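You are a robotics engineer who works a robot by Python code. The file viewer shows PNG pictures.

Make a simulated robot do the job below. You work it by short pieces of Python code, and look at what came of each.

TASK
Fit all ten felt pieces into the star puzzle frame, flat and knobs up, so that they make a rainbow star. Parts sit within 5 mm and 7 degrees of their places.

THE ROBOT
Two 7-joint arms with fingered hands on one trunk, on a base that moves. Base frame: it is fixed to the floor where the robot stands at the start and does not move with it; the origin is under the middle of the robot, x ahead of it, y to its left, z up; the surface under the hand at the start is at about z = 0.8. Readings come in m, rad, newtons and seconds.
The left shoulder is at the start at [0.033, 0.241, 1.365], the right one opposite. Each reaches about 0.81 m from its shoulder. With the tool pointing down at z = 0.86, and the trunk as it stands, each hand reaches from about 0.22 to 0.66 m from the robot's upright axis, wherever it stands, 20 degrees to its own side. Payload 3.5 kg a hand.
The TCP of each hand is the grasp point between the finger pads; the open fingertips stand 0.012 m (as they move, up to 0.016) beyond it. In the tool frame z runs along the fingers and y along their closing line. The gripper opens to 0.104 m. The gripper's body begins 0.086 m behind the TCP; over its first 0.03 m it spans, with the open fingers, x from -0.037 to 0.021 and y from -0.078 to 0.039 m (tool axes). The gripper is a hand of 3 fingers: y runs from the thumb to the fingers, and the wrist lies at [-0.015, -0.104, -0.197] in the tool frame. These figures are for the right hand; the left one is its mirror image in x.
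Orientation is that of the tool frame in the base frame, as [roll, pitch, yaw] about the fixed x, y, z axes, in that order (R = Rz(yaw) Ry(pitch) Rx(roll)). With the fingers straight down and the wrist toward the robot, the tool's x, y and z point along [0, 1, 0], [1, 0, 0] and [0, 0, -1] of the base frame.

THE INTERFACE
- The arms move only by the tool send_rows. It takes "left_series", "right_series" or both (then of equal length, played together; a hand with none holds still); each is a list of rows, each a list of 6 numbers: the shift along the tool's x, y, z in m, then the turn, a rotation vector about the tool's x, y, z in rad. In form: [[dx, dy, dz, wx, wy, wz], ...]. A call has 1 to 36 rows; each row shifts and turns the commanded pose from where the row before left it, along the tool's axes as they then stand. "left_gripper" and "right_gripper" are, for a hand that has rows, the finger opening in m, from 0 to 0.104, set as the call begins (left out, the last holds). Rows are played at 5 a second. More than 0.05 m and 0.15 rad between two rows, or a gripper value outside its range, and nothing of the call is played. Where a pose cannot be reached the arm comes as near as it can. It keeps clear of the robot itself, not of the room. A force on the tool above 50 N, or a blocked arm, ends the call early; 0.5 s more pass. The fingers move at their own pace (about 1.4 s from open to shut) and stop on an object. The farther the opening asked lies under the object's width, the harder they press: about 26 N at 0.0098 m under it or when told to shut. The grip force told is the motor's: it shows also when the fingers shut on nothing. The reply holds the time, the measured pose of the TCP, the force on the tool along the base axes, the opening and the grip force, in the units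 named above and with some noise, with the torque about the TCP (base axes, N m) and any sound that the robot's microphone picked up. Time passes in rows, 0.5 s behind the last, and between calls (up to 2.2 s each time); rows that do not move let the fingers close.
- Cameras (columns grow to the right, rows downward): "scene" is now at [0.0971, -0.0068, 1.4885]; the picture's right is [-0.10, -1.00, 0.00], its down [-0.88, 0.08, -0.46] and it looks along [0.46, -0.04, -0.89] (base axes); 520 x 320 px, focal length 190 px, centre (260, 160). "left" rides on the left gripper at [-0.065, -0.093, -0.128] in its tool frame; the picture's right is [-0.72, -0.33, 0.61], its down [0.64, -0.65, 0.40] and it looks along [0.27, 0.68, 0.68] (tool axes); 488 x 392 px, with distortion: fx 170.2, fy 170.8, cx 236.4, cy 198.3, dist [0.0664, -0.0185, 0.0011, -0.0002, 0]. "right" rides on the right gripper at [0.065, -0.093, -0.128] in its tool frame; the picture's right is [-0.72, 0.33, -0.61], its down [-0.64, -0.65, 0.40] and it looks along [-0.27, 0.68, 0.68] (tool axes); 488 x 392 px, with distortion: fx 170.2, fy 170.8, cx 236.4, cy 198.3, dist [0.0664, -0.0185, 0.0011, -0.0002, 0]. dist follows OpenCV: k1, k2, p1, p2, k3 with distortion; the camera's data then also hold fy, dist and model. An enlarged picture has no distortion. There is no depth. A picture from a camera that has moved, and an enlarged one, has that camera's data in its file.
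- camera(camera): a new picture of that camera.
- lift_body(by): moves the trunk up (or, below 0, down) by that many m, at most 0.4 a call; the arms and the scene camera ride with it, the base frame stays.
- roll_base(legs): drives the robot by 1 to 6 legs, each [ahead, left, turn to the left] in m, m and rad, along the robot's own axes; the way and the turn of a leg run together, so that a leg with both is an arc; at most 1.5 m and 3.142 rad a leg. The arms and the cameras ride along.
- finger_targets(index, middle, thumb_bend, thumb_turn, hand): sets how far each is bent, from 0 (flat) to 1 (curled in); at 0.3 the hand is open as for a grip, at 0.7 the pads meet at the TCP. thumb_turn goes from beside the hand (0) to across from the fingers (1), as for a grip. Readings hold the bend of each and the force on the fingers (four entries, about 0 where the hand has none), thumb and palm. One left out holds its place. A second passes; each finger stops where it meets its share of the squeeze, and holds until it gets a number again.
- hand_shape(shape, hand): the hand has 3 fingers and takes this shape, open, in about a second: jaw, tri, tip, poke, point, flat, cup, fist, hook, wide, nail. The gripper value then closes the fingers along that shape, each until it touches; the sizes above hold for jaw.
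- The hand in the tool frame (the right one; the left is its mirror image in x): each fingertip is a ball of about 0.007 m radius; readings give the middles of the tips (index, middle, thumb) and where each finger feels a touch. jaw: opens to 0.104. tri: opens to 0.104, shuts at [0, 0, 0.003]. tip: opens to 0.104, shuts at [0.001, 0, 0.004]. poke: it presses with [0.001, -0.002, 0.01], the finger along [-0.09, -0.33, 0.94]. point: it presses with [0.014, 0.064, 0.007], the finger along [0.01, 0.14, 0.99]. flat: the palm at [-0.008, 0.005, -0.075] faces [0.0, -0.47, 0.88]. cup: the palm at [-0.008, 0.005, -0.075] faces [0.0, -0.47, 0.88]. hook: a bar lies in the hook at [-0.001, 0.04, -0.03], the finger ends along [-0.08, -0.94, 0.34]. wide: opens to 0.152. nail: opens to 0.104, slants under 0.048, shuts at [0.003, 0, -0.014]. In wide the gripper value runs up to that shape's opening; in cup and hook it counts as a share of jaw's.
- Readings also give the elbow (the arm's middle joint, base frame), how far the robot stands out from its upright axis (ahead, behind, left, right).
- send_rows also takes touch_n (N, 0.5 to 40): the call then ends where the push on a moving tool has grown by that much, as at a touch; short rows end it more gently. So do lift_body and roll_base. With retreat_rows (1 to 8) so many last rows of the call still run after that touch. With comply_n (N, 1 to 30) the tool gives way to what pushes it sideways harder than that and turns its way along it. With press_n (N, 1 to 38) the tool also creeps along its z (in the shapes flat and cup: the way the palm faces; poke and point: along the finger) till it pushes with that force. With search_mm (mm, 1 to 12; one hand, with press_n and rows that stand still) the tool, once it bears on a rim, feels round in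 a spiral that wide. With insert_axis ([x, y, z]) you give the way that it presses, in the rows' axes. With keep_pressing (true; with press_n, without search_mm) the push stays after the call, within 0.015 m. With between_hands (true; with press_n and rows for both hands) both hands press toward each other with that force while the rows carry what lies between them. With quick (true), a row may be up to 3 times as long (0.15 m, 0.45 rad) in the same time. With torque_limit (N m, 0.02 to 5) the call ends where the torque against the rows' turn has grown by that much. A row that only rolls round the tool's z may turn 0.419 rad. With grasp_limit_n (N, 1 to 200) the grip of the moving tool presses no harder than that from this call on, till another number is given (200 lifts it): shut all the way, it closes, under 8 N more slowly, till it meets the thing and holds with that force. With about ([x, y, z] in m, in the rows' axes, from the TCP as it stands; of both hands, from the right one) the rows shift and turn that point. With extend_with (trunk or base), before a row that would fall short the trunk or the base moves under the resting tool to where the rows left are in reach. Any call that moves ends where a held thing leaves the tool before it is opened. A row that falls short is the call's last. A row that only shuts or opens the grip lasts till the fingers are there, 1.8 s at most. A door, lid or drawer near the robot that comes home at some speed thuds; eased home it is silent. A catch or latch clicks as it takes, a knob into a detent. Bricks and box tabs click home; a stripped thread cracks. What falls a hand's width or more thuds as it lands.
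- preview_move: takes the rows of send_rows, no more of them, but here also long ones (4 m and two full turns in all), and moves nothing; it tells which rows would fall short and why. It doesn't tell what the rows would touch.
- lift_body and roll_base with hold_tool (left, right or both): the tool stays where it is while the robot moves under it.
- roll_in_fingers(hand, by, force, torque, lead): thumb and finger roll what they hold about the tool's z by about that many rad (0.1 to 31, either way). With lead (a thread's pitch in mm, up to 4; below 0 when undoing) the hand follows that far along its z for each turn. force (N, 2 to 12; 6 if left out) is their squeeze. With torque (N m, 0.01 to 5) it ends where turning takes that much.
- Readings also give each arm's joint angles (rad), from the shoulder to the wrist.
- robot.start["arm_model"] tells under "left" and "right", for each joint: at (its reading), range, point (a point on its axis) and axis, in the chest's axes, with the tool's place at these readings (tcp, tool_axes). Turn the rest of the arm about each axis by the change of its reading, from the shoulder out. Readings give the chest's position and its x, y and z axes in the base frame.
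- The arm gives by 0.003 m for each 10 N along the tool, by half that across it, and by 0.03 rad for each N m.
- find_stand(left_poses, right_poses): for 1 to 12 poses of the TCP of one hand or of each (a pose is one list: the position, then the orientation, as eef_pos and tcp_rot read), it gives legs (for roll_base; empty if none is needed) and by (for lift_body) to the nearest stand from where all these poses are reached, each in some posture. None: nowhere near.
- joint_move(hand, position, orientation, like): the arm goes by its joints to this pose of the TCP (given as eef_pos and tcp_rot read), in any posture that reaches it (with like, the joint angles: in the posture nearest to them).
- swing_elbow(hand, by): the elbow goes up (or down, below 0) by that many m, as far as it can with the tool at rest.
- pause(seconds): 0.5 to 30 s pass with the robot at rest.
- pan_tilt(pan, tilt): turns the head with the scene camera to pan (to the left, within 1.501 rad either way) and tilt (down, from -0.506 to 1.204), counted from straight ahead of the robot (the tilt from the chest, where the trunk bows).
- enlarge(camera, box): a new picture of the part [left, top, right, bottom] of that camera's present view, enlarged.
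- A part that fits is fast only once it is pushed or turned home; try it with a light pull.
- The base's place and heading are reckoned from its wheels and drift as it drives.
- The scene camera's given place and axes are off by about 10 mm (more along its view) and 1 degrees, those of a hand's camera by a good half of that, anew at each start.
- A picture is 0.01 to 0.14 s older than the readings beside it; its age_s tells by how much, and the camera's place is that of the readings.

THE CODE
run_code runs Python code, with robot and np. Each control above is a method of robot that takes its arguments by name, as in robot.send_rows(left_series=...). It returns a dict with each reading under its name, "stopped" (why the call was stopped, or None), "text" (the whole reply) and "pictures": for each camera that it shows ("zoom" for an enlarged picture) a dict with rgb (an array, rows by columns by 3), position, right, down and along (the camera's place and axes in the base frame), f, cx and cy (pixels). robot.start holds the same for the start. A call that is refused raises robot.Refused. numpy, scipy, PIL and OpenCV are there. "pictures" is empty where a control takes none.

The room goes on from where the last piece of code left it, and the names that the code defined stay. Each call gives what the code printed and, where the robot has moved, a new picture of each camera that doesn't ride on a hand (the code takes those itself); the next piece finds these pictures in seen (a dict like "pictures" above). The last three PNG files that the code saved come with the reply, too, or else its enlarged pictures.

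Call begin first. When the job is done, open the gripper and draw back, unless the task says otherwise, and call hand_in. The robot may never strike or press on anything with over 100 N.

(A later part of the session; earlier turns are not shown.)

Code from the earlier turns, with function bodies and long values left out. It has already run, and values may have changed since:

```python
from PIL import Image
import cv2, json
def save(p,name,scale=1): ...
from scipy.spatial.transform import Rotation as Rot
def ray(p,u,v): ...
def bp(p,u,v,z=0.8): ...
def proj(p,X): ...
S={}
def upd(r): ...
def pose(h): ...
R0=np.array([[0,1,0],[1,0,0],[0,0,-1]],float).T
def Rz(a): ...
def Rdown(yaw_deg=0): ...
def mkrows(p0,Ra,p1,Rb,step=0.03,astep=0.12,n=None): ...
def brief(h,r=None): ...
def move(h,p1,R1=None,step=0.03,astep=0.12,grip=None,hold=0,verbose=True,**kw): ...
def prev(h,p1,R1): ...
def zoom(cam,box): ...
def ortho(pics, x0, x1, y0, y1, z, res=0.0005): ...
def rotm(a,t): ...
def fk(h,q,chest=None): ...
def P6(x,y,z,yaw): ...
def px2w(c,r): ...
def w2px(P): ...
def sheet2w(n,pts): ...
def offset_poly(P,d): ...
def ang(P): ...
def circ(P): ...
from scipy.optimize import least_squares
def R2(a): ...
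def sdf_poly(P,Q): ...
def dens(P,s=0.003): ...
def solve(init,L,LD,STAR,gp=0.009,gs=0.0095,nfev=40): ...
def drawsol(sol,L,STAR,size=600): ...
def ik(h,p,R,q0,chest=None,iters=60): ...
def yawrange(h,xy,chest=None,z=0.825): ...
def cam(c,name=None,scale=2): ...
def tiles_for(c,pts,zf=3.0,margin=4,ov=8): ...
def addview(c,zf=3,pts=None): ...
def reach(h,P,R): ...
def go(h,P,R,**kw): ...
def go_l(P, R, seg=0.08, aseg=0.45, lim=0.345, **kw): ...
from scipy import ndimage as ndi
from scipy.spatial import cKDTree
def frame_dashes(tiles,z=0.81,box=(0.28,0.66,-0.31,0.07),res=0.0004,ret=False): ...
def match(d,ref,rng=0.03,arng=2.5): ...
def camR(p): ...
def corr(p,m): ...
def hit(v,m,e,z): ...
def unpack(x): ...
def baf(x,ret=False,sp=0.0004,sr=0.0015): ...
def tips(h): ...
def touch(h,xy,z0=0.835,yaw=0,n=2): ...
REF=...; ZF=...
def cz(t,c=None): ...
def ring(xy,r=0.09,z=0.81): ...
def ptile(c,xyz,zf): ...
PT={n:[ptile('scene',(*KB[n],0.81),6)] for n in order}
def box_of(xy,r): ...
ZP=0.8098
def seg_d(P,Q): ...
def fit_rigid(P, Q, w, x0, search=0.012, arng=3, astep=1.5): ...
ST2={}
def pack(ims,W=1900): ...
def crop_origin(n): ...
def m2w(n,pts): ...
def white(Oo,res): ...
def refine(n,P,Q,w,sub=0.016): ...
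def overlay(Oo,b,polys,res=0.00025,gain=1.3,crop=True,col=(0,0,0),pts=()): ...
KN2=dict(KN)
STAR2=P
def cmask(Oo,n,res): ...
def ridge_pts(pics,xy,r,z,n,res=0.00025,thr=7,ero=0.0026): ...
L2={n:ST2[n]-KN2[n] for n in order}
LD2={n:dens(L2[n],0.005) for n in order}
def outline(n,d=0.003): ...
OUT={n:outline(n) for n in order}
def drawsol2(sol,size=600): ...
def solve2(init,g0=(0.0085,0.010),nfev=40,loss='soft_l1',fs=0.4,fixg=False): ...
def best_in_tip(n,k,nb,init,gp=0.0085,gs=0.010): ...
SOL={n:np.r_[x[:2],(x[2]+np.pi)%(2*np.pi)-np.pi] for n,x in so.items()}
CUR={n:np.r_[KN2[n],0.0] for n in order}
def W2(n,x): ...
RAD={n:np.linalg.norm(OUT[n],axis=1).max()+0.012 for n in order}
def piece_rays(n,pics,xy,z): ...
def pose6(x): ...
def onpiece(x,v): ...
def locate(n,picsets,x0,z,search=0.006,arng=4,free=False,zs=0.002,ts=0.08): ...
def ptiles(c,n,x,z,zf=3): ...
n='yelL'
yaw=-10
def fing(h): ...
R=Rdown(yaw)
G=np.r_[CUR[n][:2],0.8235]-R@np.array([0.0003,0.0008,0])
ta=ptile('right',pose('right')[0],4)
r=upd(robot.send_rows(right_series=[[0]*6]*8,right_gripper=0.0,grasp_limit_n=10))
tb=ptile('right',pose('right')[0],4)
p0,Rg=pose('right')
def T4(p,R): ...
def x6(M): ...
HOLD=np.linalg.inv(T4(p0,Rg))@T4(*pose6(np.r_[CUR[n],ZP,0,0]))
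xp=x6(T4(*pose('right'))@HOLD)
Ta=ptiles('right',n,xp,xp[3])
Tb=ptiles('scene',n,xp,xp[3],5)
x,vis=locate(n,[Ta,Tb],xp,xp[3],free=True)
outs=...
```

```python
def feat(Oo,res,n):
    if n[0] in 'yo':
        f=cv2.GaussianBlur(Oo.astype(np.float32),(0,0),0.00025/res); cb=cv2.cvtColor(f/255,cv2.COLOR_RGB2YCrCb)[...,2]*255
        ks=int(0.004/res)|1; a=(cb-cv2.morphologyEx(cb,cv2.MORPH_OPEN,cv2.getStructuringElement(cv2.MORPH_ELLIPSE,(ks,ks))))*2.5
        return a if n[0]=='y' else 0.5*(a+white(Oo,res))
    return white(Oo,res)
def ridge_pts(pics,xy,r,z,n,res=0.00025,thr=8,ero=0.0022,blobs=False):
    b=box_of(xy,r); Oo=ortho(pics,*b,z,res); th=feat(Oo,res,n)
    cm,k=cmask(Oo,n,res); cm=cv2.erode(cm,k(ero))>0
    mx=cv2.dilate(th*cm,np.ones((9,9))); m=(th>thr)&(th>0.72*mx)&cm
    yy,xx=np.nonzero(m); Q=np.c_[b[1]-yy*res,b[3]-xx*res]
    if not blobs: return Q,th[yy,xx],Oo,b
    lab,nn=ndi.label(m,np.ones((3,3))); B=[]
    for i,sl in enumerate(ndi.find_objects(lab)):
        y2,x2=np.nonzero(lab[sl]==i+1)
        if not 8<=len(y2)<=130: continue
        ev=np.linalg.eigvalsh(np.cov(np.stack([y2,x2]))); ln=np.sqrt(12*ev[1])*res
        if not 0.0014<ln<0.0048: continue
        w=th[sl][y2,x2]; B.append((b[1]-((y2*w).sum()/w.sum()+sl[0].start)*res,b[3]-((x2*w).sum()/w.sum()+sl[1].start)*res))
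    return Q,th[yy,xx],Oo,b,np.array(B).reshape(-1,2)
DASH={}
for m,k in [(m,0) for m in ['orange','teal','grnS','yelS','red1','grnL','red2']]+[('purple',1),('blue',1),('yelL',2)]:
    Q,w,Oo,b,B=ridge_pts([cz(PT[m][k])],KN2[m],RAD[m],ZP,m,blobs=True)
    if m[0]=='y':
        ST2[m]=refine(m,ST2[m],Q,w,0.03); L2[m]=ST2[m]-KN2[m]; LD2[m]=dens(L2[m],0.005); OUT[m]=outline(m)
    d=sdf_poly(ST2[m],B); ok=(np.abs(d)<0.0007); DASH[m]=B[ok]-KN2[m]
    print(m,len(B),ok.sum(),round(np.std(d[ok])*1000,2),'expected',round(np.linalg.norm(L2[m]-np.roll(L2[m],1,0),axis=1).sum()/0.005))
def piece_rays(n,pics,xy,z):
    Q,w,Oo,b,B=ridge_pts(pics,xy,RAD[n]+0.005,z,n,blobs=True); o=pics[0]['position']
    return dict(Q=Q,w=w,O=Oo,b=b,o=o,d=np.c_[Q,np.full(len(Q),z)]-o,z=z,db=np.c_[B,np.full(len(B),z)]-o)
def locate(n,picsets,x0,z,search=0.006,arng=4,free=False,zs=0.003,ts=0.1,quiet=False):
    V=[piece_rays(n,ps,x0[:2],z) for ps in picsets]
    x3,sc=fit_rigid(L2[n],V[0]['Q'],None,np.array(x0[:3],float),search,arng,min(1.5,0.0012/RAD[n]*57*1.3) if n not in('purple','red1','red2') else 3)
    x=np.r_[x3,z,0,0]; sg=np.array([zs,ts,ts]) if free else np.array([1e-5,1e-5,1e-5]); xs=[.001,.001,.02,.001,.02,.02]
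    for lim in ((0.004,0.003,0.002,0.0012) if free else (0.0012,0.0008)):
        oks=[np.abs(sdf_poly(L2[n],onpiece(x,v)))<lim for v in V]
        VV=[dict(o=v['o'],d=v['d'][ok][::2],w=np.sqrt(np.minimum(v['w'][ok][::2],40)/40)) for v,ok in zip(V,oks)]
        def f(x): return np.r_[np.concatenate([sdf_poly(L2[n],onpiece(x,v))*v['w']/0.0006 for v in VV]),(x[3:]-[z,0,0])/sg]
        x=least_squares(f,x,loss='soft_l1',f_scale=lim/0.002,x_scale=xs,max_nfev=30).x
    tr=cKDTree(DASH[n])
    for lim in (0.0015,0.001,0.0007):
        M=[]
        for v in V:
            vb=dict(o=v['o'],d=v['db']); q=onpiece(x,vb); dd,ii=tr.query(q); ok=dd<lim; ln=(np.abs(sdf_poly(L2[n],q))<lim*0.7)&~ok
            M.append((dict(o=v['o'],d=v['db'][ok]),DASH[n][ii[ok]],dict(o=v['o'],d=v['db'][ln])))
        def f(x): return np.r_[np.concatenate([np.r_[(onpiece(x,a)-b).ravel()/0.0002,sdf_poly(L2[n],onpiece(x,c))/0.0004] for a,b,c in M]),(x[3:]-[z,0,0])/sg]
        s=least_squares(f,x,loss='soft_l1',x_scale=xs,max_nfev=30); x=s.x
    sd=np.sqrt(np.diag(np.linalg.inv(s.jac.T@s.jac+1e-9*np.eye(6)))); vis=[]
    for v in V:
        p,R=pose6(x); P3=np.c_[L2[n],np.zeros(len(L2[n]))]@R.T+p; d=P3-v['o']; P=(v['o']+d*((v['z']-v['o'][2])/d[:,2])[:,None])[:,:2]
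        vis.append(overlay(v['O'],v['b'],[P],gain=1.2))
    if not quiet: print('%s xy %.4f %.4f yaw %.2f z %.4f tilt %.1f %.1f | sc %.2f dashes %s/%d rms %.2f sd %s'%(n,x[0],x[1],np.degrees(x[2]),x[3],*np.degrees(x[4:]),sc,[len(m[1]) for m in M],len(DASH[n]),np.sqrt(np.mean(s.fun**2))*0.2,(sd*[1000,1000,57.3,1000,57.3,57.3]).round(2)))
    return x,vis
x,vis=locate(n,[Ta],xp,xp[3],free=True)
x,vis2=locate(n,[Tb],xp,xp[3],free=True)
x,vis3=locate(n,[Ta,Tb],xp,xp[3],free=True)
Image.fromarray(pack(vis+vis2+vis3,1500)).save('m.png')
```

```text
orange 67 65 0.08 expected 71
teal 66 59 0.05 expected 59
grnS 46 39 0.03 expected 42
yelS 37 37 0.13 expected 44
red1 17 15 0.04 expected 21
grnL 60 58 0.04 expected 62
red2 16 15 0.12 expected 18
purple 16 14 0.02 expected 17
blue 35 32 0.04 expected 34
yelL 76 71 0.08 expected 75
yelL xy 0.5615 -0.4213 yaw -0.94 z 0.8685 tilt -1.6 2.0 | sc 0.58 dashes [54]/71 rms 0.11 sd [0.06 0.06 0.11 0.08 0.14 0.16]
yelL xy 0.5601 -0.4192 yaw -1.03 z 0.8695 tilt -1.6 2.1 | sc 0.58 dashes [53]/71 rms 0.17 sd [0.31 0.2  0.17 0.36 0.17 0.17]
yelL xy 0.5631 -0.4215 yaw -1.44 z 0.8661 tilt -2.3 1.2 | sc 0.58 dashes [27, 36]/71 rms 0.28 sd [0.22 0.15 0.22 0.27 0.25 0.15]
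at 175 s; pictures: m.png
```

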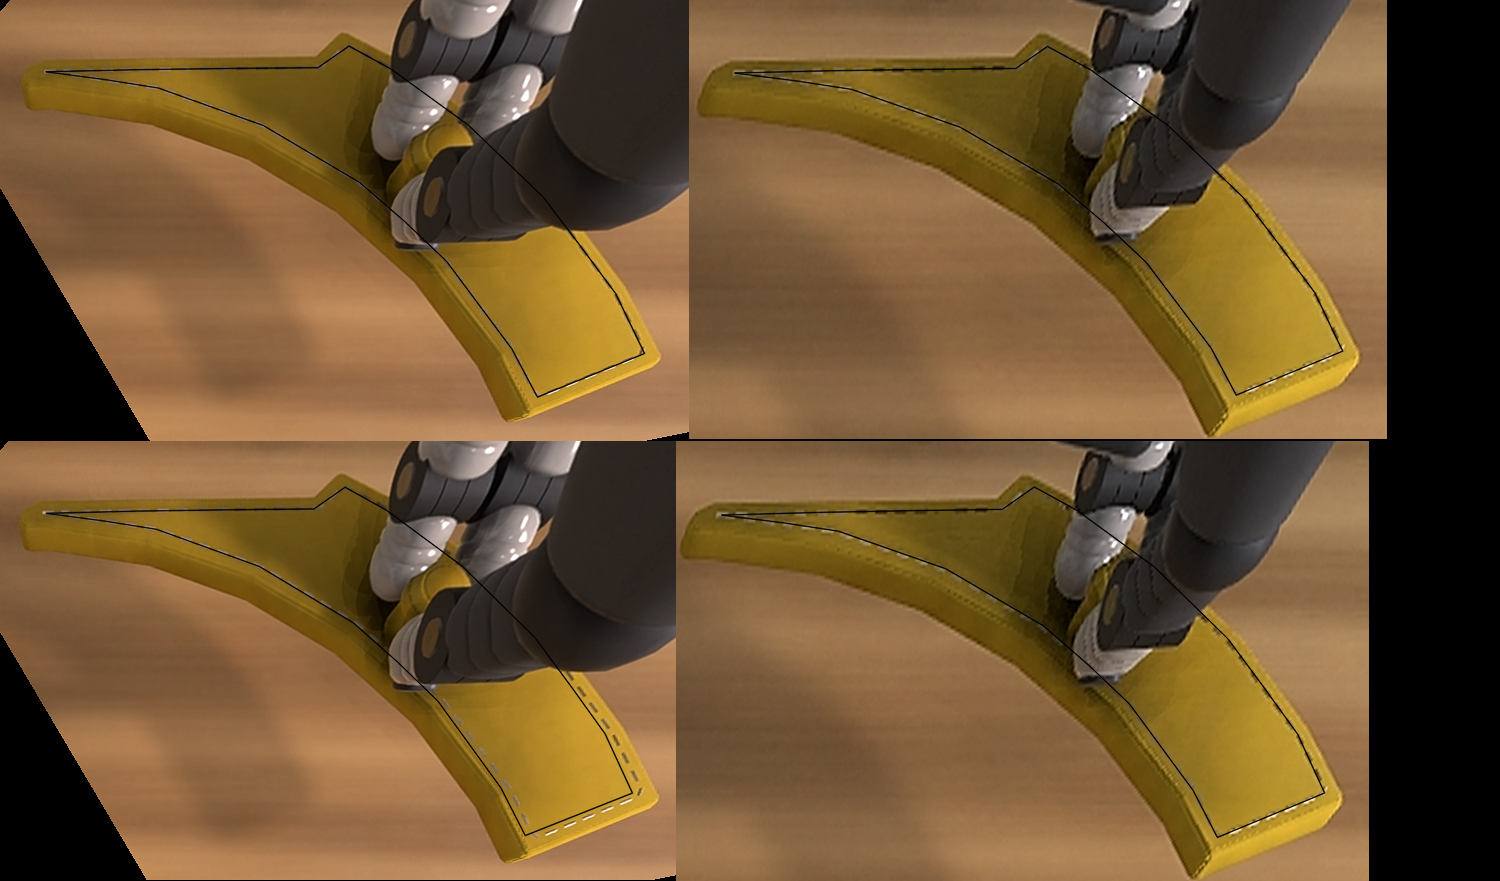

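```python
so,g,fun,rs=solve2(SOL,g0=(0.0086,0.0106),nfev=15,fs=0.2); print(g,np.median(np.abs(fun)),{m:((so[m]-SOL[m])*[1000,1000,57.3]).round(2).tolist() for m in so}); SOL=so
ZIN=ZP+0.008
BT=np.eye(4)  # frame coordinates <- reported base coordinates
def app(M,t):
    q=dict(t); q['position']=M[:3,:3]@t['position']+M[:3,3]
    for k in('right','down','along'): q[k]=M[:3,:3]@t[k]
    return q
treeR=cKDTree(REF)
def fixpose(tiles,rng=0.004,quiet=False):
    # returns M with corrected = M @ given
    d=frame_dashes(tiles,ZF); o=tiles[0]['position']
    if len(d)<15: print('few frame dashes',len(d)); return np.eye(4)
    nn,ok,idx,dist=match(d,REF,rng=rng,arng=0 if rng<0.005 else 2.5)
    D=np.c_[d,np.full(len(d),ZF)]-o
    def h(e):
        oo=o+e[:3]; dd=D@Rot.from_rotvec(e[3:]).as_matrix().T; return (oo+dd*((ZF-oo[2])/dd[:,2])[:,None])[:,:2]
    pr=np.array([rng/2]*2+[0.001,0.003,0.003,0.004 if rng<0.005 else 0.03])
    s=least_squares(lambda e:np.r_[(h(e)[ok]-REF[idx[ok]]).ravel()/0.0002,e/pr],np.zeros(6),loss='soft_l1',x_scale=0.001); e=s.x
    R=Rot.from_rotvec(e[3:]).as_matrix(); M=T4(o+e[:3]-R@o,R)
    if not quiet: print('  frame fix n %d/%d rms %.2f shift %s rot(mrad) %s'%(nn,len(d),np.std(h(e)[ok]-REF[idx[ok]])*1000,((h(e)-d)[ok].mean(0)*1000).round(1),(e[3:]*1000).round(1)))
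    return M
FP=np.vstack([REF]); FP=np.c_[FP,np.full(len(FP),ZF)]
def shoot(c,zf=3,extra=None):
    Bi=np.linalg.inv(BT); P=FP if extra is None else np.vstack([FP,extra])
    full,t=tiles_for(c,P@Bi[:3,:3].T+Bi[:3,3],zf,margin=10)
    t=[app(BT,cz(a)) for a in t]; return t
def TCP(h): return BT@T4(*pose(h))
def gof(h,M,**kw):
    M=np.linalg.inv(BT)@M
    return (go_l if h=='left' else go)(*(() if h=='left' else (h,)),M[:3,3],M[:3,:3],**kw)
def look_held(h,n,zf=3):
    global HOLD
    xp=x6(TCP(h)@HOLD); E_=np.c_[dens(OUT[n],0.008)@R2(xp[2]).T+xp[:2]]; E_=np.c_[E_,np.full(len(E_),xp[3])]
    t=shoot(h,zf,E_); Tt=TCP(h)
    x,vis=locate(n,[t],xp,xp[3],free=True,search=0.004,quiet=True)
    HOLD=np.linalg.inv(Tt)@T4(*pose6(x))
    M=fixpose(t); xf=x6(M@T4(*pose6(x))); err=xf[:3]-SOL[n]; err[2]=(err[2]+np.pi)%(2*np.pi)-np.pi
    print('%s vs place: dx %.1f dy %.1f dyaw %.2f | z %.4f tilt %.1f %.1f | hold %s'%(n,err[0]*1000,err[1]*1000,np.degrees(err[2]),xf[3],*np.degrees(xf[4:]),(HOLD[:3,3]*1000).round(1)))
    return xf,M,vis,t
def target(n,z,M=np.eye(4),xyz=None):
    x=SOL[n] if xyz is None else xyz
    return np.linalg.inv(M)@T4(*pose6(np.r_[x,z,0,0]))@np.linalg.inv(HOLD)
x,vis=locate(n,[Ta],xp,xp[3],free=True); HOLD=np.linalg.inv(TCP('right'))@T4(*pose6(x))
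gof('right',target(n,0.87),step=0.02); gof('right',target(n,0.836),step=0.01,hold=4)
xf,M,vis,t=look_held('right',n)
Image.fromarray(pack(vis+[cam('right')['rgb']],1500)).save('m.png')
```

```text
[0.0087 0.0106] 0.05623791877513735 {'blue': [-0.04, 0.04, -0.06], 'teal': [0.02, 0.05, -0.01], 'orange': [-0.02, -0.01, 0.16], 'yelL': [-0.01, -0.33, -0.06], 'yelS': [0.06, 0.05, -0.03], 'grnL': [-0.02, -0.03, 0.02], 'grnS': [0.08, 0.01, 0.09], 'purple': [-0.05, 0.04, -0.04], 'red1': [0.01, -0.22, -0.02], 'red2': [-0.06, 0.02, 0.13]}
yelL xy 0.5615 -0.4213 yaw -0.94 z 0.8685 tilt -1.6 2.0 | sc 0.58 dashes [54]/71 rms 0.11 sd [0.06 0.06 0.11 0.08 0.14 0.16]
right p [ 0.5037 -0.1074  0.883 ] rpy [178.5  -2.   95.6] F [0.5, -0.4, -0.6] w 0.0032 g 10.2 stop None
right p [ 0.5049 -0.1065  0.8514] rpy [178.1  -1.8  95.2] F [-0.1, 0.9, -0.7] w 0.0031 g 9.4 stop None
  frame fix n 118/120 rms 0.09 shift [-0.  -0.8] rot(mrad) [-1.1 -0.8  0.6]
yelL vs place: dx -1.1 dy 0.7 dyaw 0.83 | z 0.8367 tilt 1.1 -0.3 | hold [-0.4  1.1 15. ]
at 181 s; pictures: scene, m.png
```

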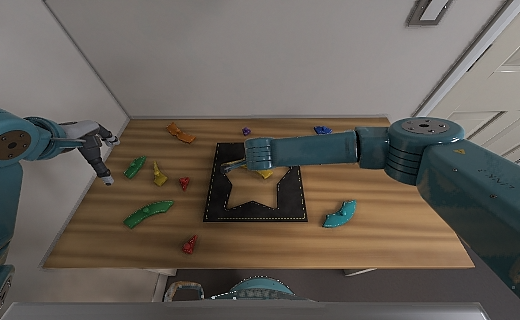

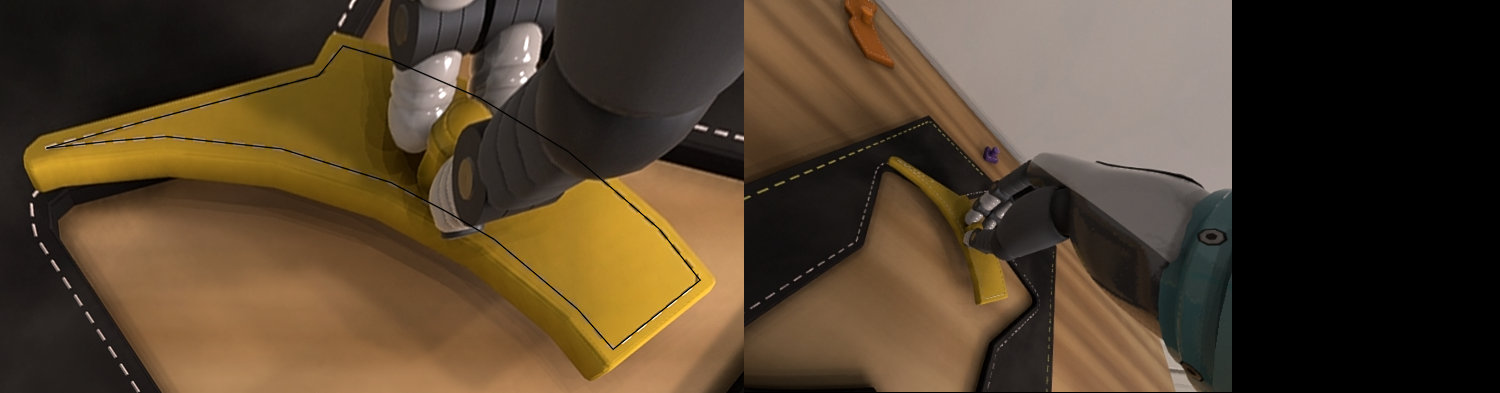

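```python
def nudge(h,n,xf,z,touch=None,step=0.003,hold=3,x=None):
    D=T4(*pose6(np.r_[SOL[n] if x is None else x,z,0,0]))@np.linalg.inv(T4(*pose6(xf)))
    Tn=np.linalg.inv(BT)@D@TCP(h); kw={} if touch is None else dict(touch_n=touch)
    return move(h,Tn[:3,3],Tn[:3,:3],step=step,astep=0.03,hold=hold,**kw)
for z in (0.830,0.827,0.822):
    r=nudge('right',n,xf,z,touch=3); xf,M,vis,t=look_held('right',n)
    if r['stopped']: break
Image.fromarray(pack(vis+[cam('right')['rgb']],1500)).save('m.png')
```

```text
right p [ 0.505  -0.1083  0.8434] rpy [178.4  -1.2  94.6] F [0.5, -0.8, -0.2] w 0.0036 g 10.4 stop None
  frame fix n 125/130 rms 0.10 shift [ 0.4 -1. ] rot(mrad) [ 1.  -1.  -0.8]
yelL vs place: dx -0.3 dy -0.0 dyaw 7.15 | z 0.8307 tilt 1.4 0.8 | hold [ 1.2  1.8 13.4]
right p [ 0.5039 -0.1059  0.8408] rpy [177.8   0.7  87.4] F [0.0, 0.7, -0.8] w 0.0037 g 7.2 stop None
  frame fix n 122/124 rms 0.11 shift [-0.6 -1.3] rot(mrad) [-0.6  0.9 -0.4]
yelL vs place: dx -0.4 dy 0.1 dyaw -1.98 | z 0.8272 tilt -0.3 -0.4 | hold [ 0.3  2.5 13. ]
right p [ 0.5055 -0.1061  0.8366] rpy [178.3   0.6  89.2] F [-0.1, -0.4, 1.6] w 0.0049 g 6.6 stop None
  frame fix n 122/123 rms 0.12 shift [ 0.3 -0.6] rot(mrad) [-1.4 -1.4 -0.5]
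yelL vs place: dx 0.3 dy 0.2 dyaw -6.69 | z 0.8228 tilt 1.3 -1.4 | hold [-0.7  1.6 14.1]
at 185 s; pictures: scene, m.png
```

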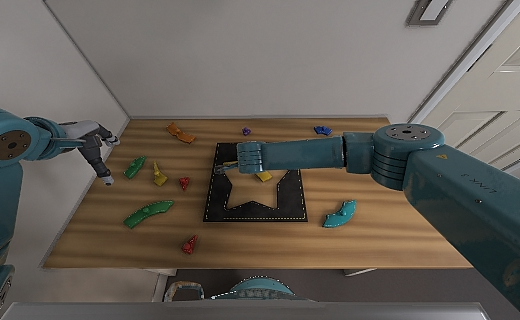

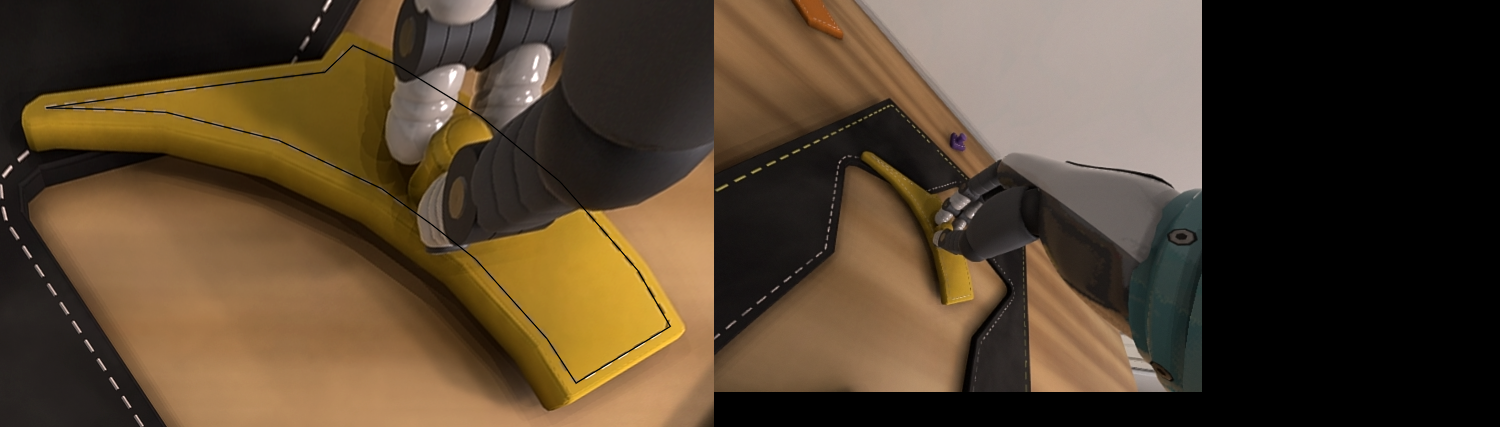

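```python
p,R=pose('right'); move('right',p+[0,0,0.012],R,step=0.003,hold=2)
def inhand(h,n,zf=3,arng=8):
    global HOLD
    xp=x6(TCP(h)@HOLD); Bi=np.linalg.inv(BT); xb=x6(Bi@T4(*pose6(xp)))
    t=[app(BT,a) for a in ptiles(h,n,xb,xb[3],zf)]; Tt=TCP(h)
    x,vis=locate(n,[t],xp,xp[3],free=True,search=0.004,arng=arng,quiet=True); HOLD=np.linalg.inv(Tt)@T4(*pose6(x))
    y=x6(T4(np.zeros(3),R0)@HOLD)
    print('t %.1f hold %s yaw %.2f tilt %.1f %.1f g %.1f'%(S['time_s'],(HOLD[:3,3]*1000).round(1),np.degrees(y[2]),*np.degrees(y[4:]),S[h+'_grasp_force']),S[h+'_fingertips'],S[h+'_finger forces'])
    return x,vis
inhand('right',n)
for i in range(4):
    upd(robot.pause(seconds=1.0)); inhand('right',n)
for i in range(3):
    upd(robot.send_rows(right_series=[[0]*6]*3)); inhand('right',n)
```

```text
right p [ 0.5063 -0.1072  0.8472] rpy [178.3   0.6  89.2] F [-0.1, -0.3, 0.1] w 0.0049 g 6.9 stop None
t 186.5 hold [ 0.8  2.7 12.9] yaw 9.65 tilt 0.6 1.6 g 6.9 [[0.0085, 0.0089, 0.0046], [-0.0092, 0.0084, 0.004], [0.0016, -0.0102, 0.0029]] [6.0, 2.4, 0.0, 0.0, 6.7, 0.1]
t 187.5 hold [ 0.9  2.6 12.8] yaw 9.64 tilt 0.6 1.6 g 7.0 [[0.0085, 0.0089, 0.0046], [-0.0092, 0.0084, 0.004], [0.0016, -0.0102, 0.0029]] [6.0, 2.4, 0.1, 0.0, 6.7, 0.0]
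t 188.5 hold [ 0.9  2.7 12.8] yaw 9.65 tilt 0.6 1.6 g 6.9 [[0.0085, 0.0089, 0.0046], [-0.0092, 0.0084, 0.004], [0.0016, -0.0102, 0.0029]] [6.0, 2.4, 0.1, 0.1, 6.7, 0.0]
t 189.5 hold [ 0.9  2.6 12.8] yaw 9.60 tilt 0.6 1.6 g 7.3 [[0.0085, 0.0089, 0.0046], [-0.0092, 0.0084, 0.004], [0.0016, -0.0102, 0.0029]] [6.0, 2.4, 0.0, 0.0, 6.7, 0.0]
t 190.5 hold [ 0.9  2.7 12.8] yaw 9.67 tilt 0.7 1.6 g 6.5 [[0.0085, 0.0089, 0.0046], [-0.0092, 0.0084, 0.004], [0.0016, -0.0102, 0.0029]] [6.0, 2.4, 0.0, 0.0, 6.7, 0.0]
t 191.6 hold [ 0.7  2.7 12.8] yaw 11.62 tilt 0.6 1.5 g 9.3 [[0.0085, 0.0089, 0.0046], [-0.0079, 0.008, 0.0043], [-0.0006, -0.0102, 0.0031]] [6.5, 4.1, 0.0, 0.0, 7.8, 0.0]
t 192.3 hold [ 0.3  2.7 13. ] yaw 9.52 tilt -0.4 1.6 g 9.9 [[0.0084, 0.0093, 0.0033], [-0.009, 0.0081, 0.0036], [-0.0006, -0.0102, 0.0031]] [8.3, 5.7, 0.0, 0.1, 9.2, 0.0]
t 193.0 hold [ 0.4  2.6 12.9] yaw 9.90 tilt -0.1 1.3 g 9.6 [[0.0084, 0.0093, 0.0033], [-0.009, 0.0081, 0.0036], [-0.0006, -0.0102, 0.0031]] [8.6, 5.4, 0.0, 0.1, 9.4, 0.0]
at 193 s; pictures: scene, 479_zoom.png, 483_zoom.png, 484_zoom.png
```

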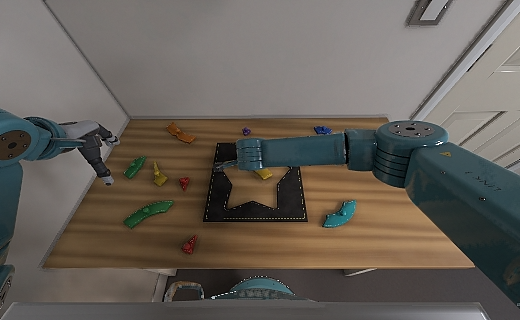

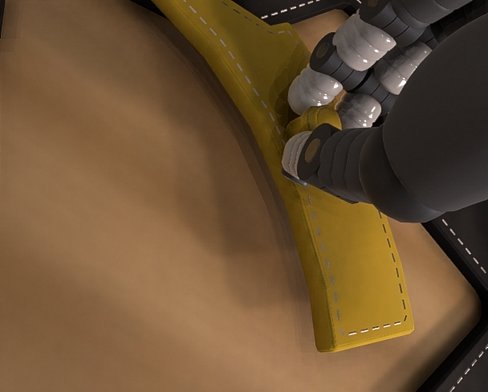

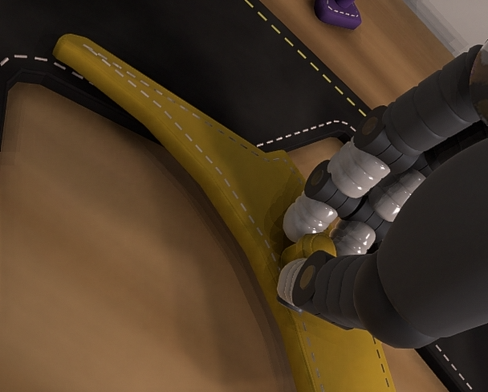

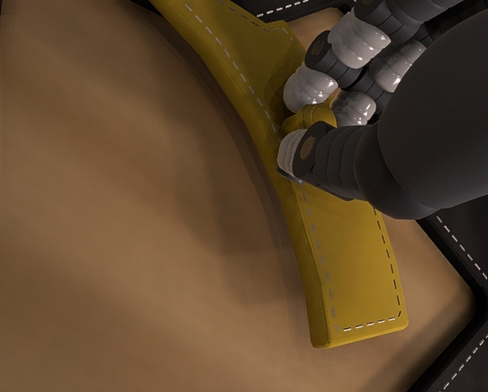

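```python
HOLE=offset_poly(STAR2,-0.005)
best=max([(-sdf_poly(HOLE,dens(OUT[n],0.004)@R2(SOL[n][2]).T+SOL[n][:2]+[dx,dy]).max(),dx,dy) for dx in np.arange(-0.07,0,0.004) for dy in np.arange(-0.06,0.01,0.004)]); print(best)
xm=SOL[n]+[best[1],best[2],0]
gof('right',target(n,0.832,xyz=xm),step=0.01); inhand('right',n)
gof('right',target(n,0.8205,xyz=xm),step=0.003,touch_n=3); inhand('right',n)
print('--- full squeeze')
upd(robot.send_rows(right_series=[[0]*6]*5,right_gripper=0.0,grasp_limit_n=200)); inhand('right',n)
for i in range(5):
    upd(robot.send_rows(right_series=[[0.002*(-1)**i,0,0,0,0,0],[0]*6,[0]*6])); x,vis=inhand('right',n)
save(ptile('right',pose('right')[0],4),'m.png',2)
```

```text
(np.float64(0.01311606822249861), np.float64(-0.009999999999999953), np.float64(-0.01599999999999996))
right p [ 0.4923 -0.1234  0.8463] rpy [178.8  -0.5  94.7] F [-0.2, 0.3, -0.2] w 0.0037 g 10.2 stop None
t 194.1 hold [-1.2  1.4 15.3] yaw 10.01 tilt -0.2 1.3 g 10.2 [[0.0084, 0.0093, 0.0033], [-0.009, 0.0081, 0.0036], [-0.0006, -0.0102, 0.0031]] [8.5, 5.4, 0.1, 0.0, 9.4, 0.0]
right p [ 0.4965 -0.1241  0.8354] rpy [178.8  -0.4  94.7] F [0.3, -0.3, 0.5] w 0.0037 g 10.1 stop None
t 195.3 hold [ 1.4  1.5 14.2] yaw 10.01 tilt -0.1 1.3 g 10.1 [[0.0084, 0.0093, 0.0033], [-0.009, 0.0081, 0.0036], [-0.0006, -0.0102, 0.0031]] [8.6, 5.3, 0.0, 0.1, 9.4, 0.1]
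--- full squeeze
t 196.9 hold [15.2  3.5  7.5] yaw -20.46 tilt -3.7 22.9 g 23.6 [[0.0082, 0.0003, 0.0023], [-0.0111, 0.0001, -0.0004], [0.0002, 0.0059, -0.0028]] [0.0, 0.0, 0.1, 0.1, 0.0, 0.1]
t 197.9 hold [-8.5 -7.5 16. ] yaw -33.84 tilt 3.1 -0.6 g 26.1 [[0.0074, 0.001, 0.0018], [-0.0099, -0.0053, -0.0034], [-0.0005, 0.008, -0.002]] [0.0, 0.0, 0.0, 0.0, 0.0, 0.1]
t 198.6 hold [-3.4 -3.  14.4] yaw -32.47 tilt 3.0 -0.2 g 25.7 [[0.0074, 0.001, 0.0018], [-0.0099, -0.0053, -0.0034], [-0.0005, 0.008, -0.002]] [0.0, 0.1, 0.0, 0.0, 0.0, 0.1]
t 199.3 hold [-6.4 -3.  14.3] yaw -32.58 tilt 3.1 -0.0 g 26.3 [[0.0074, 0.001, 0.0018], [-0.0099, -0.0053, -0.0034], [-0.0005, 0.008, -0.002]] [0.0, 0.1, 0.1, 0.0, 0.0, 0.1]
t 200.0 hold [-5.2 -2.7 15. ] yaw -32.50 tilt 3.0 -0.3 g 25.9 [[0.0074, 0.001, 0.0018], [-0.0099, -0.0053, -0.0034], [-0.0005, 0.008, -0.002]] [0.0, 0.0, 0.1, 0.0, 0.0, 0.0]
t 200.7 hold [-5.6 -3.4 16. ] yaw -32.63 tilt 3.0 -0.1 g 26.6 [[0.0074, 0.001, 0.0018], [-0.0099, -0.0053, -0.0034], [-0.0005, 0.008, -0.002]] [0.1, 0.0, 0.1, 0.1, 0.0, 0.1]
at 201 s; pictures: scene, m.png
```

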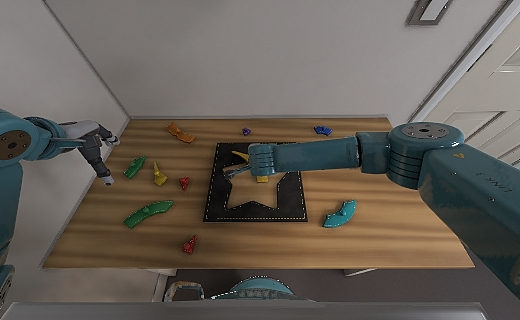

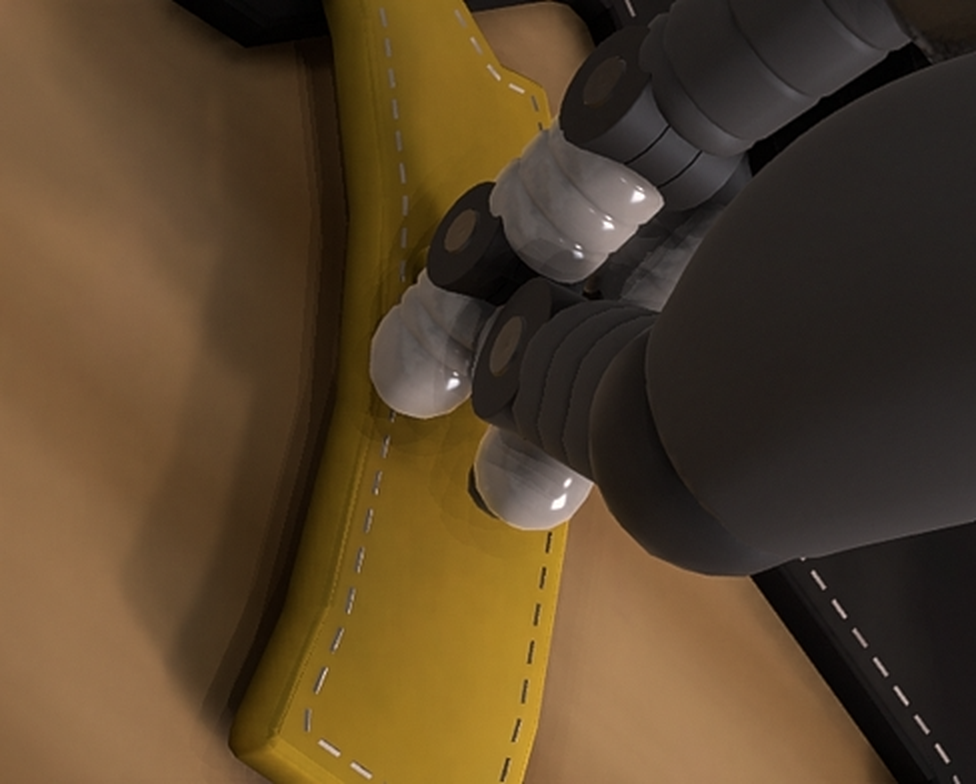

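```python
p,R=pose('right'); move('right',p+[0,0,0.025],R,step=0.004,touch_n=4)
r=upd(robot.send_rows(right_series=[[0]*6]*5,right_gripper=0.028,grasp_limit_n=8))
go('right',(p[0],p[1],0.865),Rdown(0),hold=3)
def look_at(c,n,x0,z,search=0.008,arng=5,free=False,zf=3):
    E_=dens(OUT[n],0.008)@R2(x0[2]).T+x0[:2]; E_=np.c_[E_,np.full(len(E_),z)]
    t=shoot(c,zf,E_); M=fixpose(t); t=[app(M,a) for a in t]
    x,vis=locate(n,[t],np.array(x0[:3]),z,search=search,arng=arng,free=free); return x,vis,M,t
x,vis,M,t=look_at('right',n,np.r_[p[0]+0.01,p[1],SOL[n][2]-np.radians(42)],ZIN+0.002,search=0.015,arng=10,free=True)
Image.fromarray(pack(vis+[cam('right')['rgb']],1500)).save('m.png')
```

```text
right p [ 0.4951 -0.1208  0.8613] rpy [178.7  -0.2  94.4] F [-0.3, -0.3, -0.4] w 0.0004 g 25.8 stop None
right p [ 0.4962 -0.1208  0.8648] rpy [-179.9   -0.2   90. ] F [0.4, 0.5, 0.2] w 0.0282 g 0.0 stop None
  frame fix n 146/150 rms 0.09 shift [-0.2 -0.6] rot(mrad) [-0.2  1.4  0.6]
yelL xy 0.5176 -0.1166 yaw -18.29 z 0.8216 tilt 2.9 -1.8 | sc 0.57 dashes [60]/71 rms 0.10 sd [0.11 0.08 0.1  0.18 0.13 0.17]
at 205 s; pictures: scene, m.png
```

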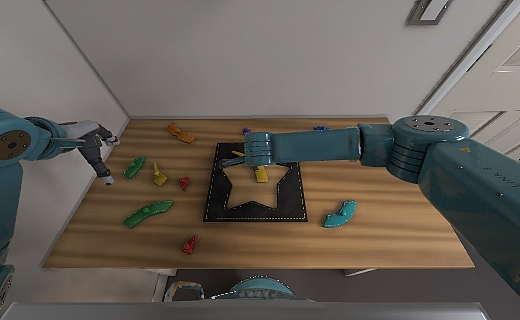

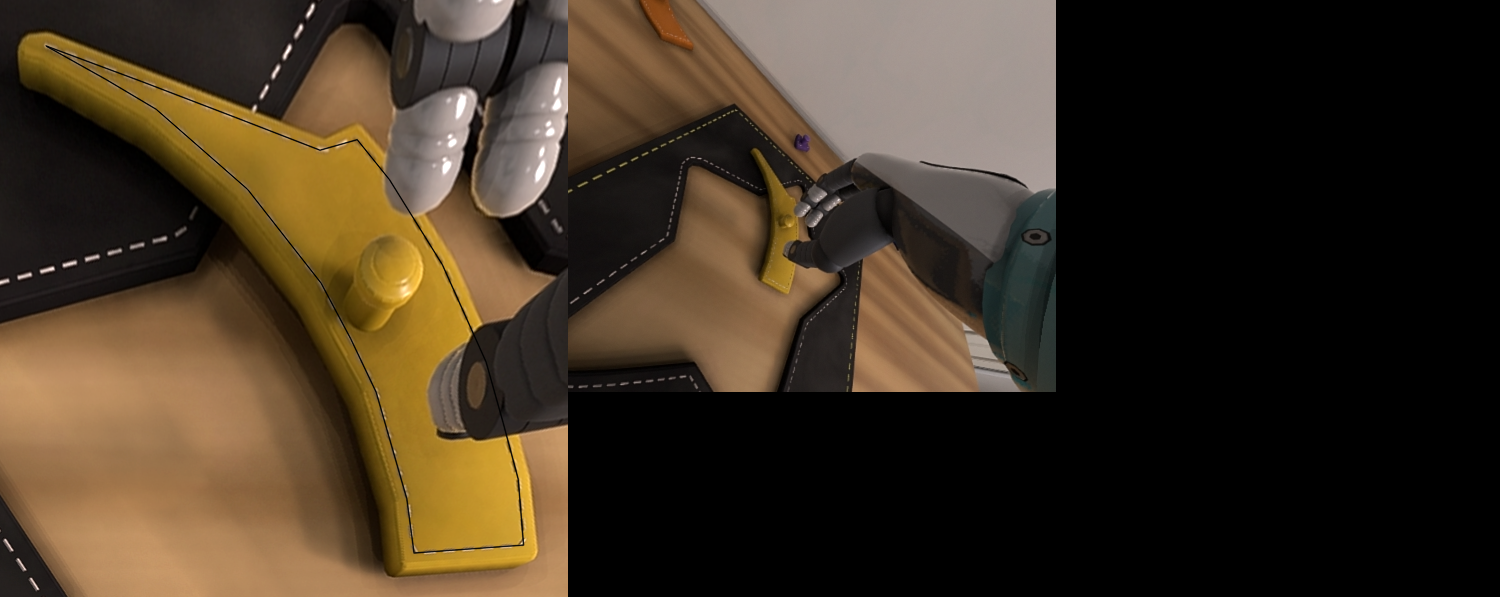

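```python
def grab(h,n,x,yaw,w=0.005,lim=12,dz=0.0135,open_=0.028,M=np.eye(4)):
    global HOLD
    Tp=np.linalg.inv(M)@T4(*pose6(x)); R=Rdown(yaw); k=Tp[:3,3]+Tp[:3,2]*0.010
    sx=1 if h=='right' else -1
    G=np.r_[k[:2],Tp[2,3]+dz]-R@np.array([0.0003*sx,0.0013,0])
    if not gof(h,T4(G+[0,0,0.022],R),grip=open_,hold=2): return False
    gof(h,T4(G+[0,0,0.012],R),step=0.005,hold=1,verbose=False)
    if not gof(h,T4(G,R),step=0.003,touch_n=4,hold=2): return False
    fing(h)
    r=upd(robot.send_rows(**{h+'_series':[[0]*6]*8,h+'_gripper':w},grasp_limit_n=lim)); fing(h); print('  touch',S.get(h+'_touch'))
    HOLD=np.linalg.inv(TCP(h))@Tp; return True
grab('right',n,x,-25,M=M)
inhand('right',n)
p,R=pose('right'); move('right',p+[0,0,0.010],R,step=0.003,hold=2); inhand('right',n)
for i in range(6):
    upd(robot.send_rows(right_series=[[0.002*(-1)**i,0,0,0,0,0],[0]*6,[0]*6],**({'touch_n':3} if i>2 else {}))); x,vis=inhand('right',n)
save(ptile('right',pose('right')[0],4),'m.png',2)
```

```text
right p [ 0.5175 -0.1149  0.8561] rpy [179.7  -0.2  65. ] F [0.8, 0.3, 0.1] w 0.0282 g 0.0 stop None
right p [ 0.5174 -0.1172  0.834 ] rpy [-179.9    0.1   65.1] F [-0.1, 0.2, 1.3] w 0.0282 g 0.0 stop None
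  tips [[0.0079, 0.0212, 0.004], [-0.009, 0.0208, 0.0041], [-0.0001, -0.0219, 0.003]] ff [0.2, 0.0, 0.0, 0.1, 0.1, 0.1] w 0.0282 g 0.0 F [-0.1, 0.2, 1.3]
  tips [[0.0088, 0.0117, 0.0027], [-0.0089, 0.01, 0.0035], [0.0012, -0.0095, 0.0007]] ff [4.6, 2.8, 0.0, 0.0, 7.5, 0.0] w 0.0118 g 11.9 F [0.2, 0.1, 0.2]
  touch [[0.006, 0.0078, 0.0034], [-0.0045, 0.0073, 0.0014], [0.0016, -0.0034, 0.0021]]
t 211.7 hold [ 2.8  2.6 13. ] yaw 6.49 tilt 6.7 4.7 g 11.9 [[0.0088, 0.0117, 0.0027], [-0.0089, 0.01, 0.0035], [0.0012, -0.0095, 0.0007]] [4.6, 2.8, 0.0, 0.0, 7.5, 0.0]
right p [ 0.5165 -0.1166  0.8436] rpy [180.    0.5  64.6] F [-0.7, -0.6, -0.1] w 0.0106 g 12.0 stop None
t 213.1 hold [ 1.9  3.5 12.9] yaw 6.87 tilt 3.0 6.5 g 12.0 [[0.0071, 0.0118, 0.0034], [-0.0089, 0.01, 0.0035], [-0.0007, -0.0088, 0.0008]] [5.5, 3.0, 0.0, 0.0, 7.7, 0.0]
t 213.9 hold [ 1.7  3.3 11. ] yaw 6.90 tilt 2.9 6.6 g 12.0 [[0.0071, 0.0118, 0.0034], [-0.0089, 0.01, 0.0035], [-0.0007, -0.0088, 0.0008]] [5.9, 3.2, 0.1, 0.0, 7.9, 0.0]
t 214.6 hold [ 1.6  2.3 13.6] yaw 6.40 tilt 2.7 6.4 g 12.1 [[0.0071, 0.0118, 0.0034], [-0.0089, 0.01, 0.0035], [0.0, -0.0086, 0.0025]] [6.5, 3.4, 0.0, 0.0, 8.3, 0.0]
t 215.3 hold [ 2.2  1.7 11.1] yaw 6.55 tilt 2.6 6.2 g 12.7 [[0.0071, 0.0118, 0.0034], [-0.0089, 0.01, 0.0035], [0.0, -0.0086, 0.0025]] [6.6, 3.6, 0.0, 0.0, 8.3, 0.0]
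t 216.1 hold [-0.2  1.  12.4] yaw 6.54 tilt 2.6 6.2 g 11.9 [[0.0071, 0.0118, 0.0034], [-0.0089, 0.01, 0.0035], [0.0, -0.0086, 0.0025]] [6.5, 3.6, 0.0, 0.0, 8.2, 0.1]
t 217.1 hold [-0.5  2.6 13.8] yaw 6.57 tilt 2.6 6.1 g 11.9 [[0.0071, 0.0118, 0.0034], [-0.0089, 0.01, 0.0035], [0.0, -0.0086, 0.0025]] [6.1, 3.3, 0.1, 0.1, 7.9, 0.1]
t 217.9 hold [ 1.   1.9 12.7] yaw 13.17 tilt 4.9 4.3 g 12.2 [[0.0091, 0.0101, 0.0027], [-0.0089, 0.01, 0.0035], [-0.0009, -0.0101, 0.002]] [6.7, 3.1, 0.1, 0.0, 8.6, 0.0]
at 218 s; pictures: scene, m.png
```

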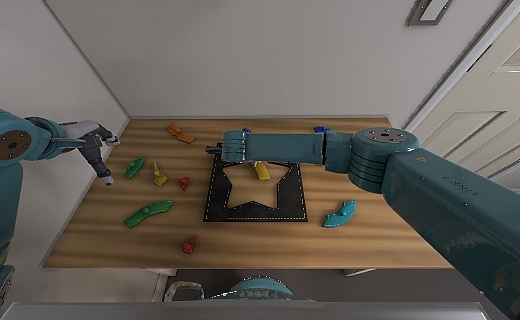

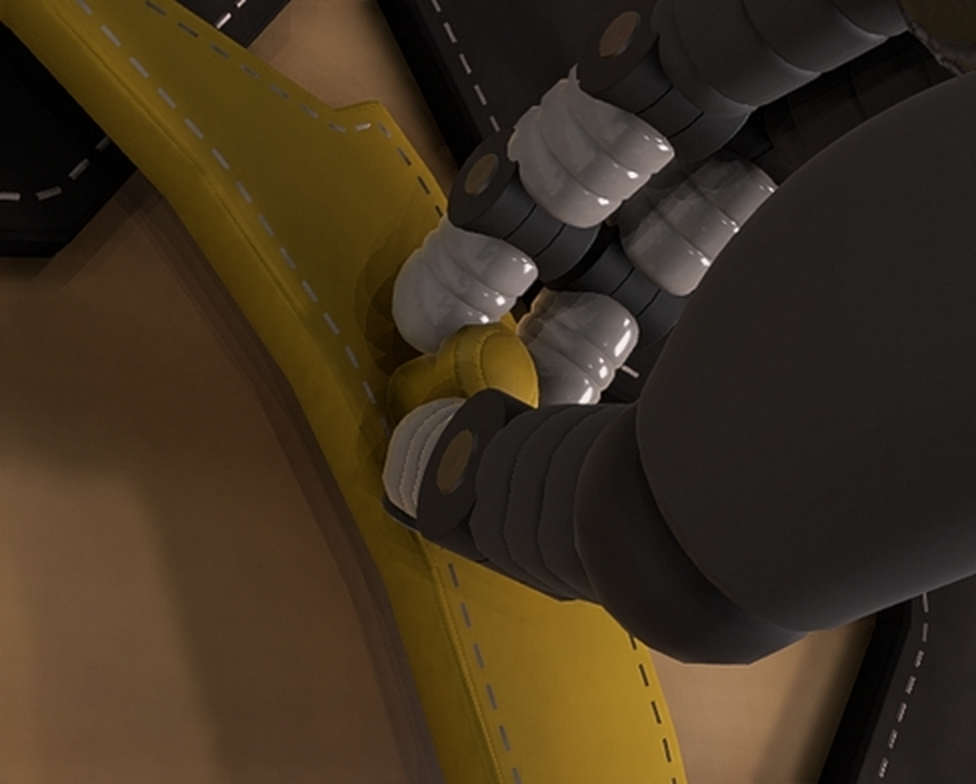

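```python
gof('right',target(n,0.834,xyz=xm),step=0.005,hold=2); xf,M,vis,t=look_held('right',n)
r=nudge('right',n,xf,0.8178,touch=3,x=xm); xf,M,vis,t=look_held('right',n)
r=upd(robot.send_rows(right_series=[[0]*6]*6,right_gripper=0.024)); fing('right')
x,vis,M,t=look_at('right',n,xf,ZIN,search=0.004,arng=8,free=True); print('release moved',((x-xf)*[1000,1000,57.3,1000,57.3,57.3]).round(1))
p,R=pose('right'); move('right',p+[0,0,0.022],R,step=0.005)
grab('right',n,x,0,M=M,lim=8,w=0.005)
print(S['right_bend']); inhand('right',n)
b=S['right_bend']
r=upd(robot.finger_targets(index=b[0]+0.01,middle=b[1]+0.01,thumb_bend=b[2]+0.01,hand='right')); print(S['right_bend'],r['stopped']); inhand('right',n)
```

```text
right p [ 0.4936 -0.1237  0.8466] rpy [175.7   4.7  91.4] F [0.0, 0.1, -0.4] w 0.0086 g 11.3 stop None
  frame fix n 136/141 rms 0.09 shift [ 0.7 -1.4] rot(mrad) [-0.1 -1.1  0.5]
yelL vs place: dx -10.5 dy -17.2 dyaw -2.73 | z 0.8331 tilt 0.1 -2.1 | hold [ 1.2  2.3 14.5]
right p [ 0.4963 -0.1233  0.8317] rpy [177.7   4.6  94. ] F [-1.0, -0.2, -0.3] w 0.0091 g 10.7 stop None
  frame fix n 141/143 rms 0.12 shift [-0.5 -0.3] rot(mrad) [ 0.7 -0.  -0.2]
yelL vs place: dx -9.1 dy -15.4 dyaw -1.86 | z 0.8185 tilt 1.5 1.5 | hold [ 1.5  2.3 13.6]
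  tips [[0.0094, 0.0193, 0.0042], [-0.009, 0.0177, 0.0028], [0.0001, -0.0197, 0.0032]] ff [0.1, 0.0, 0.1, 0.0, 0.0, 0.0] w 0.0253 g 0.1 F [0.2, 0.4, 0.7]
  frame fix n 139/142 rms 0.10 shift [-0.4 -0.3] rot(mrad) [ 0.7 -0.2 -0.1]
yelL xy 0.4983 -0.1232 yaw 13.17 z 0.8174 tilt -0.1 -0.2 | sc 0.60 dashes [51]/71 rms 0.11 sd [0.08 0.05 0.12 0.09 0.14 0.15]
release moved [ 0.2 -0.2  0.6 -1.1 -1.6 -1.7]
right p [ 0.4956 -0.123   0.8523] rpy [177.7   4.6  94. ] F [0.0, -1.0, 0.3] w 0.0253 g 0.1 stop None
right p [ 0.4979 -0.1232  0.8515] rpy [-179.9    0.2   90.2] F [-0.3, 0.6, 0.1] w 0.0292 g 0.1 stop None
right p [ 0.4982 -0.1219  0.8286] rpy [179.7   0.   90. ] F [0.0, 0.5, 0.3] w 0.0293 g 0.0 stop None
  tips [[0.0097, 0.021, 0.004], [-0.0089, 0.0206, 0.0026], [0.0, -0.0223, 0.0032]] ff [0.1, 0.1, 0.0, 0.0, 0.0, 0.1] w 0.0293 g 0.0 F [0.0, 0.5, 0.3]
  tips [[0.0078, 0.012, 0.0035], [-0.009, 0.011, 0.0041], [0.0, -0.0096, 0.0023]] ff [2.3, 1.6, 0.0, 0.1, 3.2, 0.0] w 0.0096 g 5.5 F [0.1, 0.7, 0.6]
  touch [[0.0051, 0.0089, 0.0048], [-0.0053, 0.0068, 0.0041], [-0.0011, -0.0033, 0.0015]]
[0.67, 0.67, 0.67, 1.0]
t 230.5 hold [-0.7  3.  11. ] yaw 12.34 tilt 0.1 0.3 g 5.5 [[0.0078, 0.012, 0.0035], [-0.009, 0.011, 0.0041], [0.0, -0.0096, 0.0023]] [2.3, 1.6, 0.0, 0.1, 3.2, 0.0]
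[0.66, 0.68, 0.69, 1.0] None
t 231.4 hold [-1.3  1.2 12.7] yaw 11.89 tilt -0.2 0.2 g 4.3 [[0.006, 0.011, 0.0056], [-0.0112, 0.0089, 0.0046], [-0.0006, -0.0119, 0.0044]] [3.2, 1.8, 0.0, 0.0, 3.2, 0.1]
at 231 s; pictures: scene, 629_zoom.png, 633_zoom.png, 634_zoom.png
```

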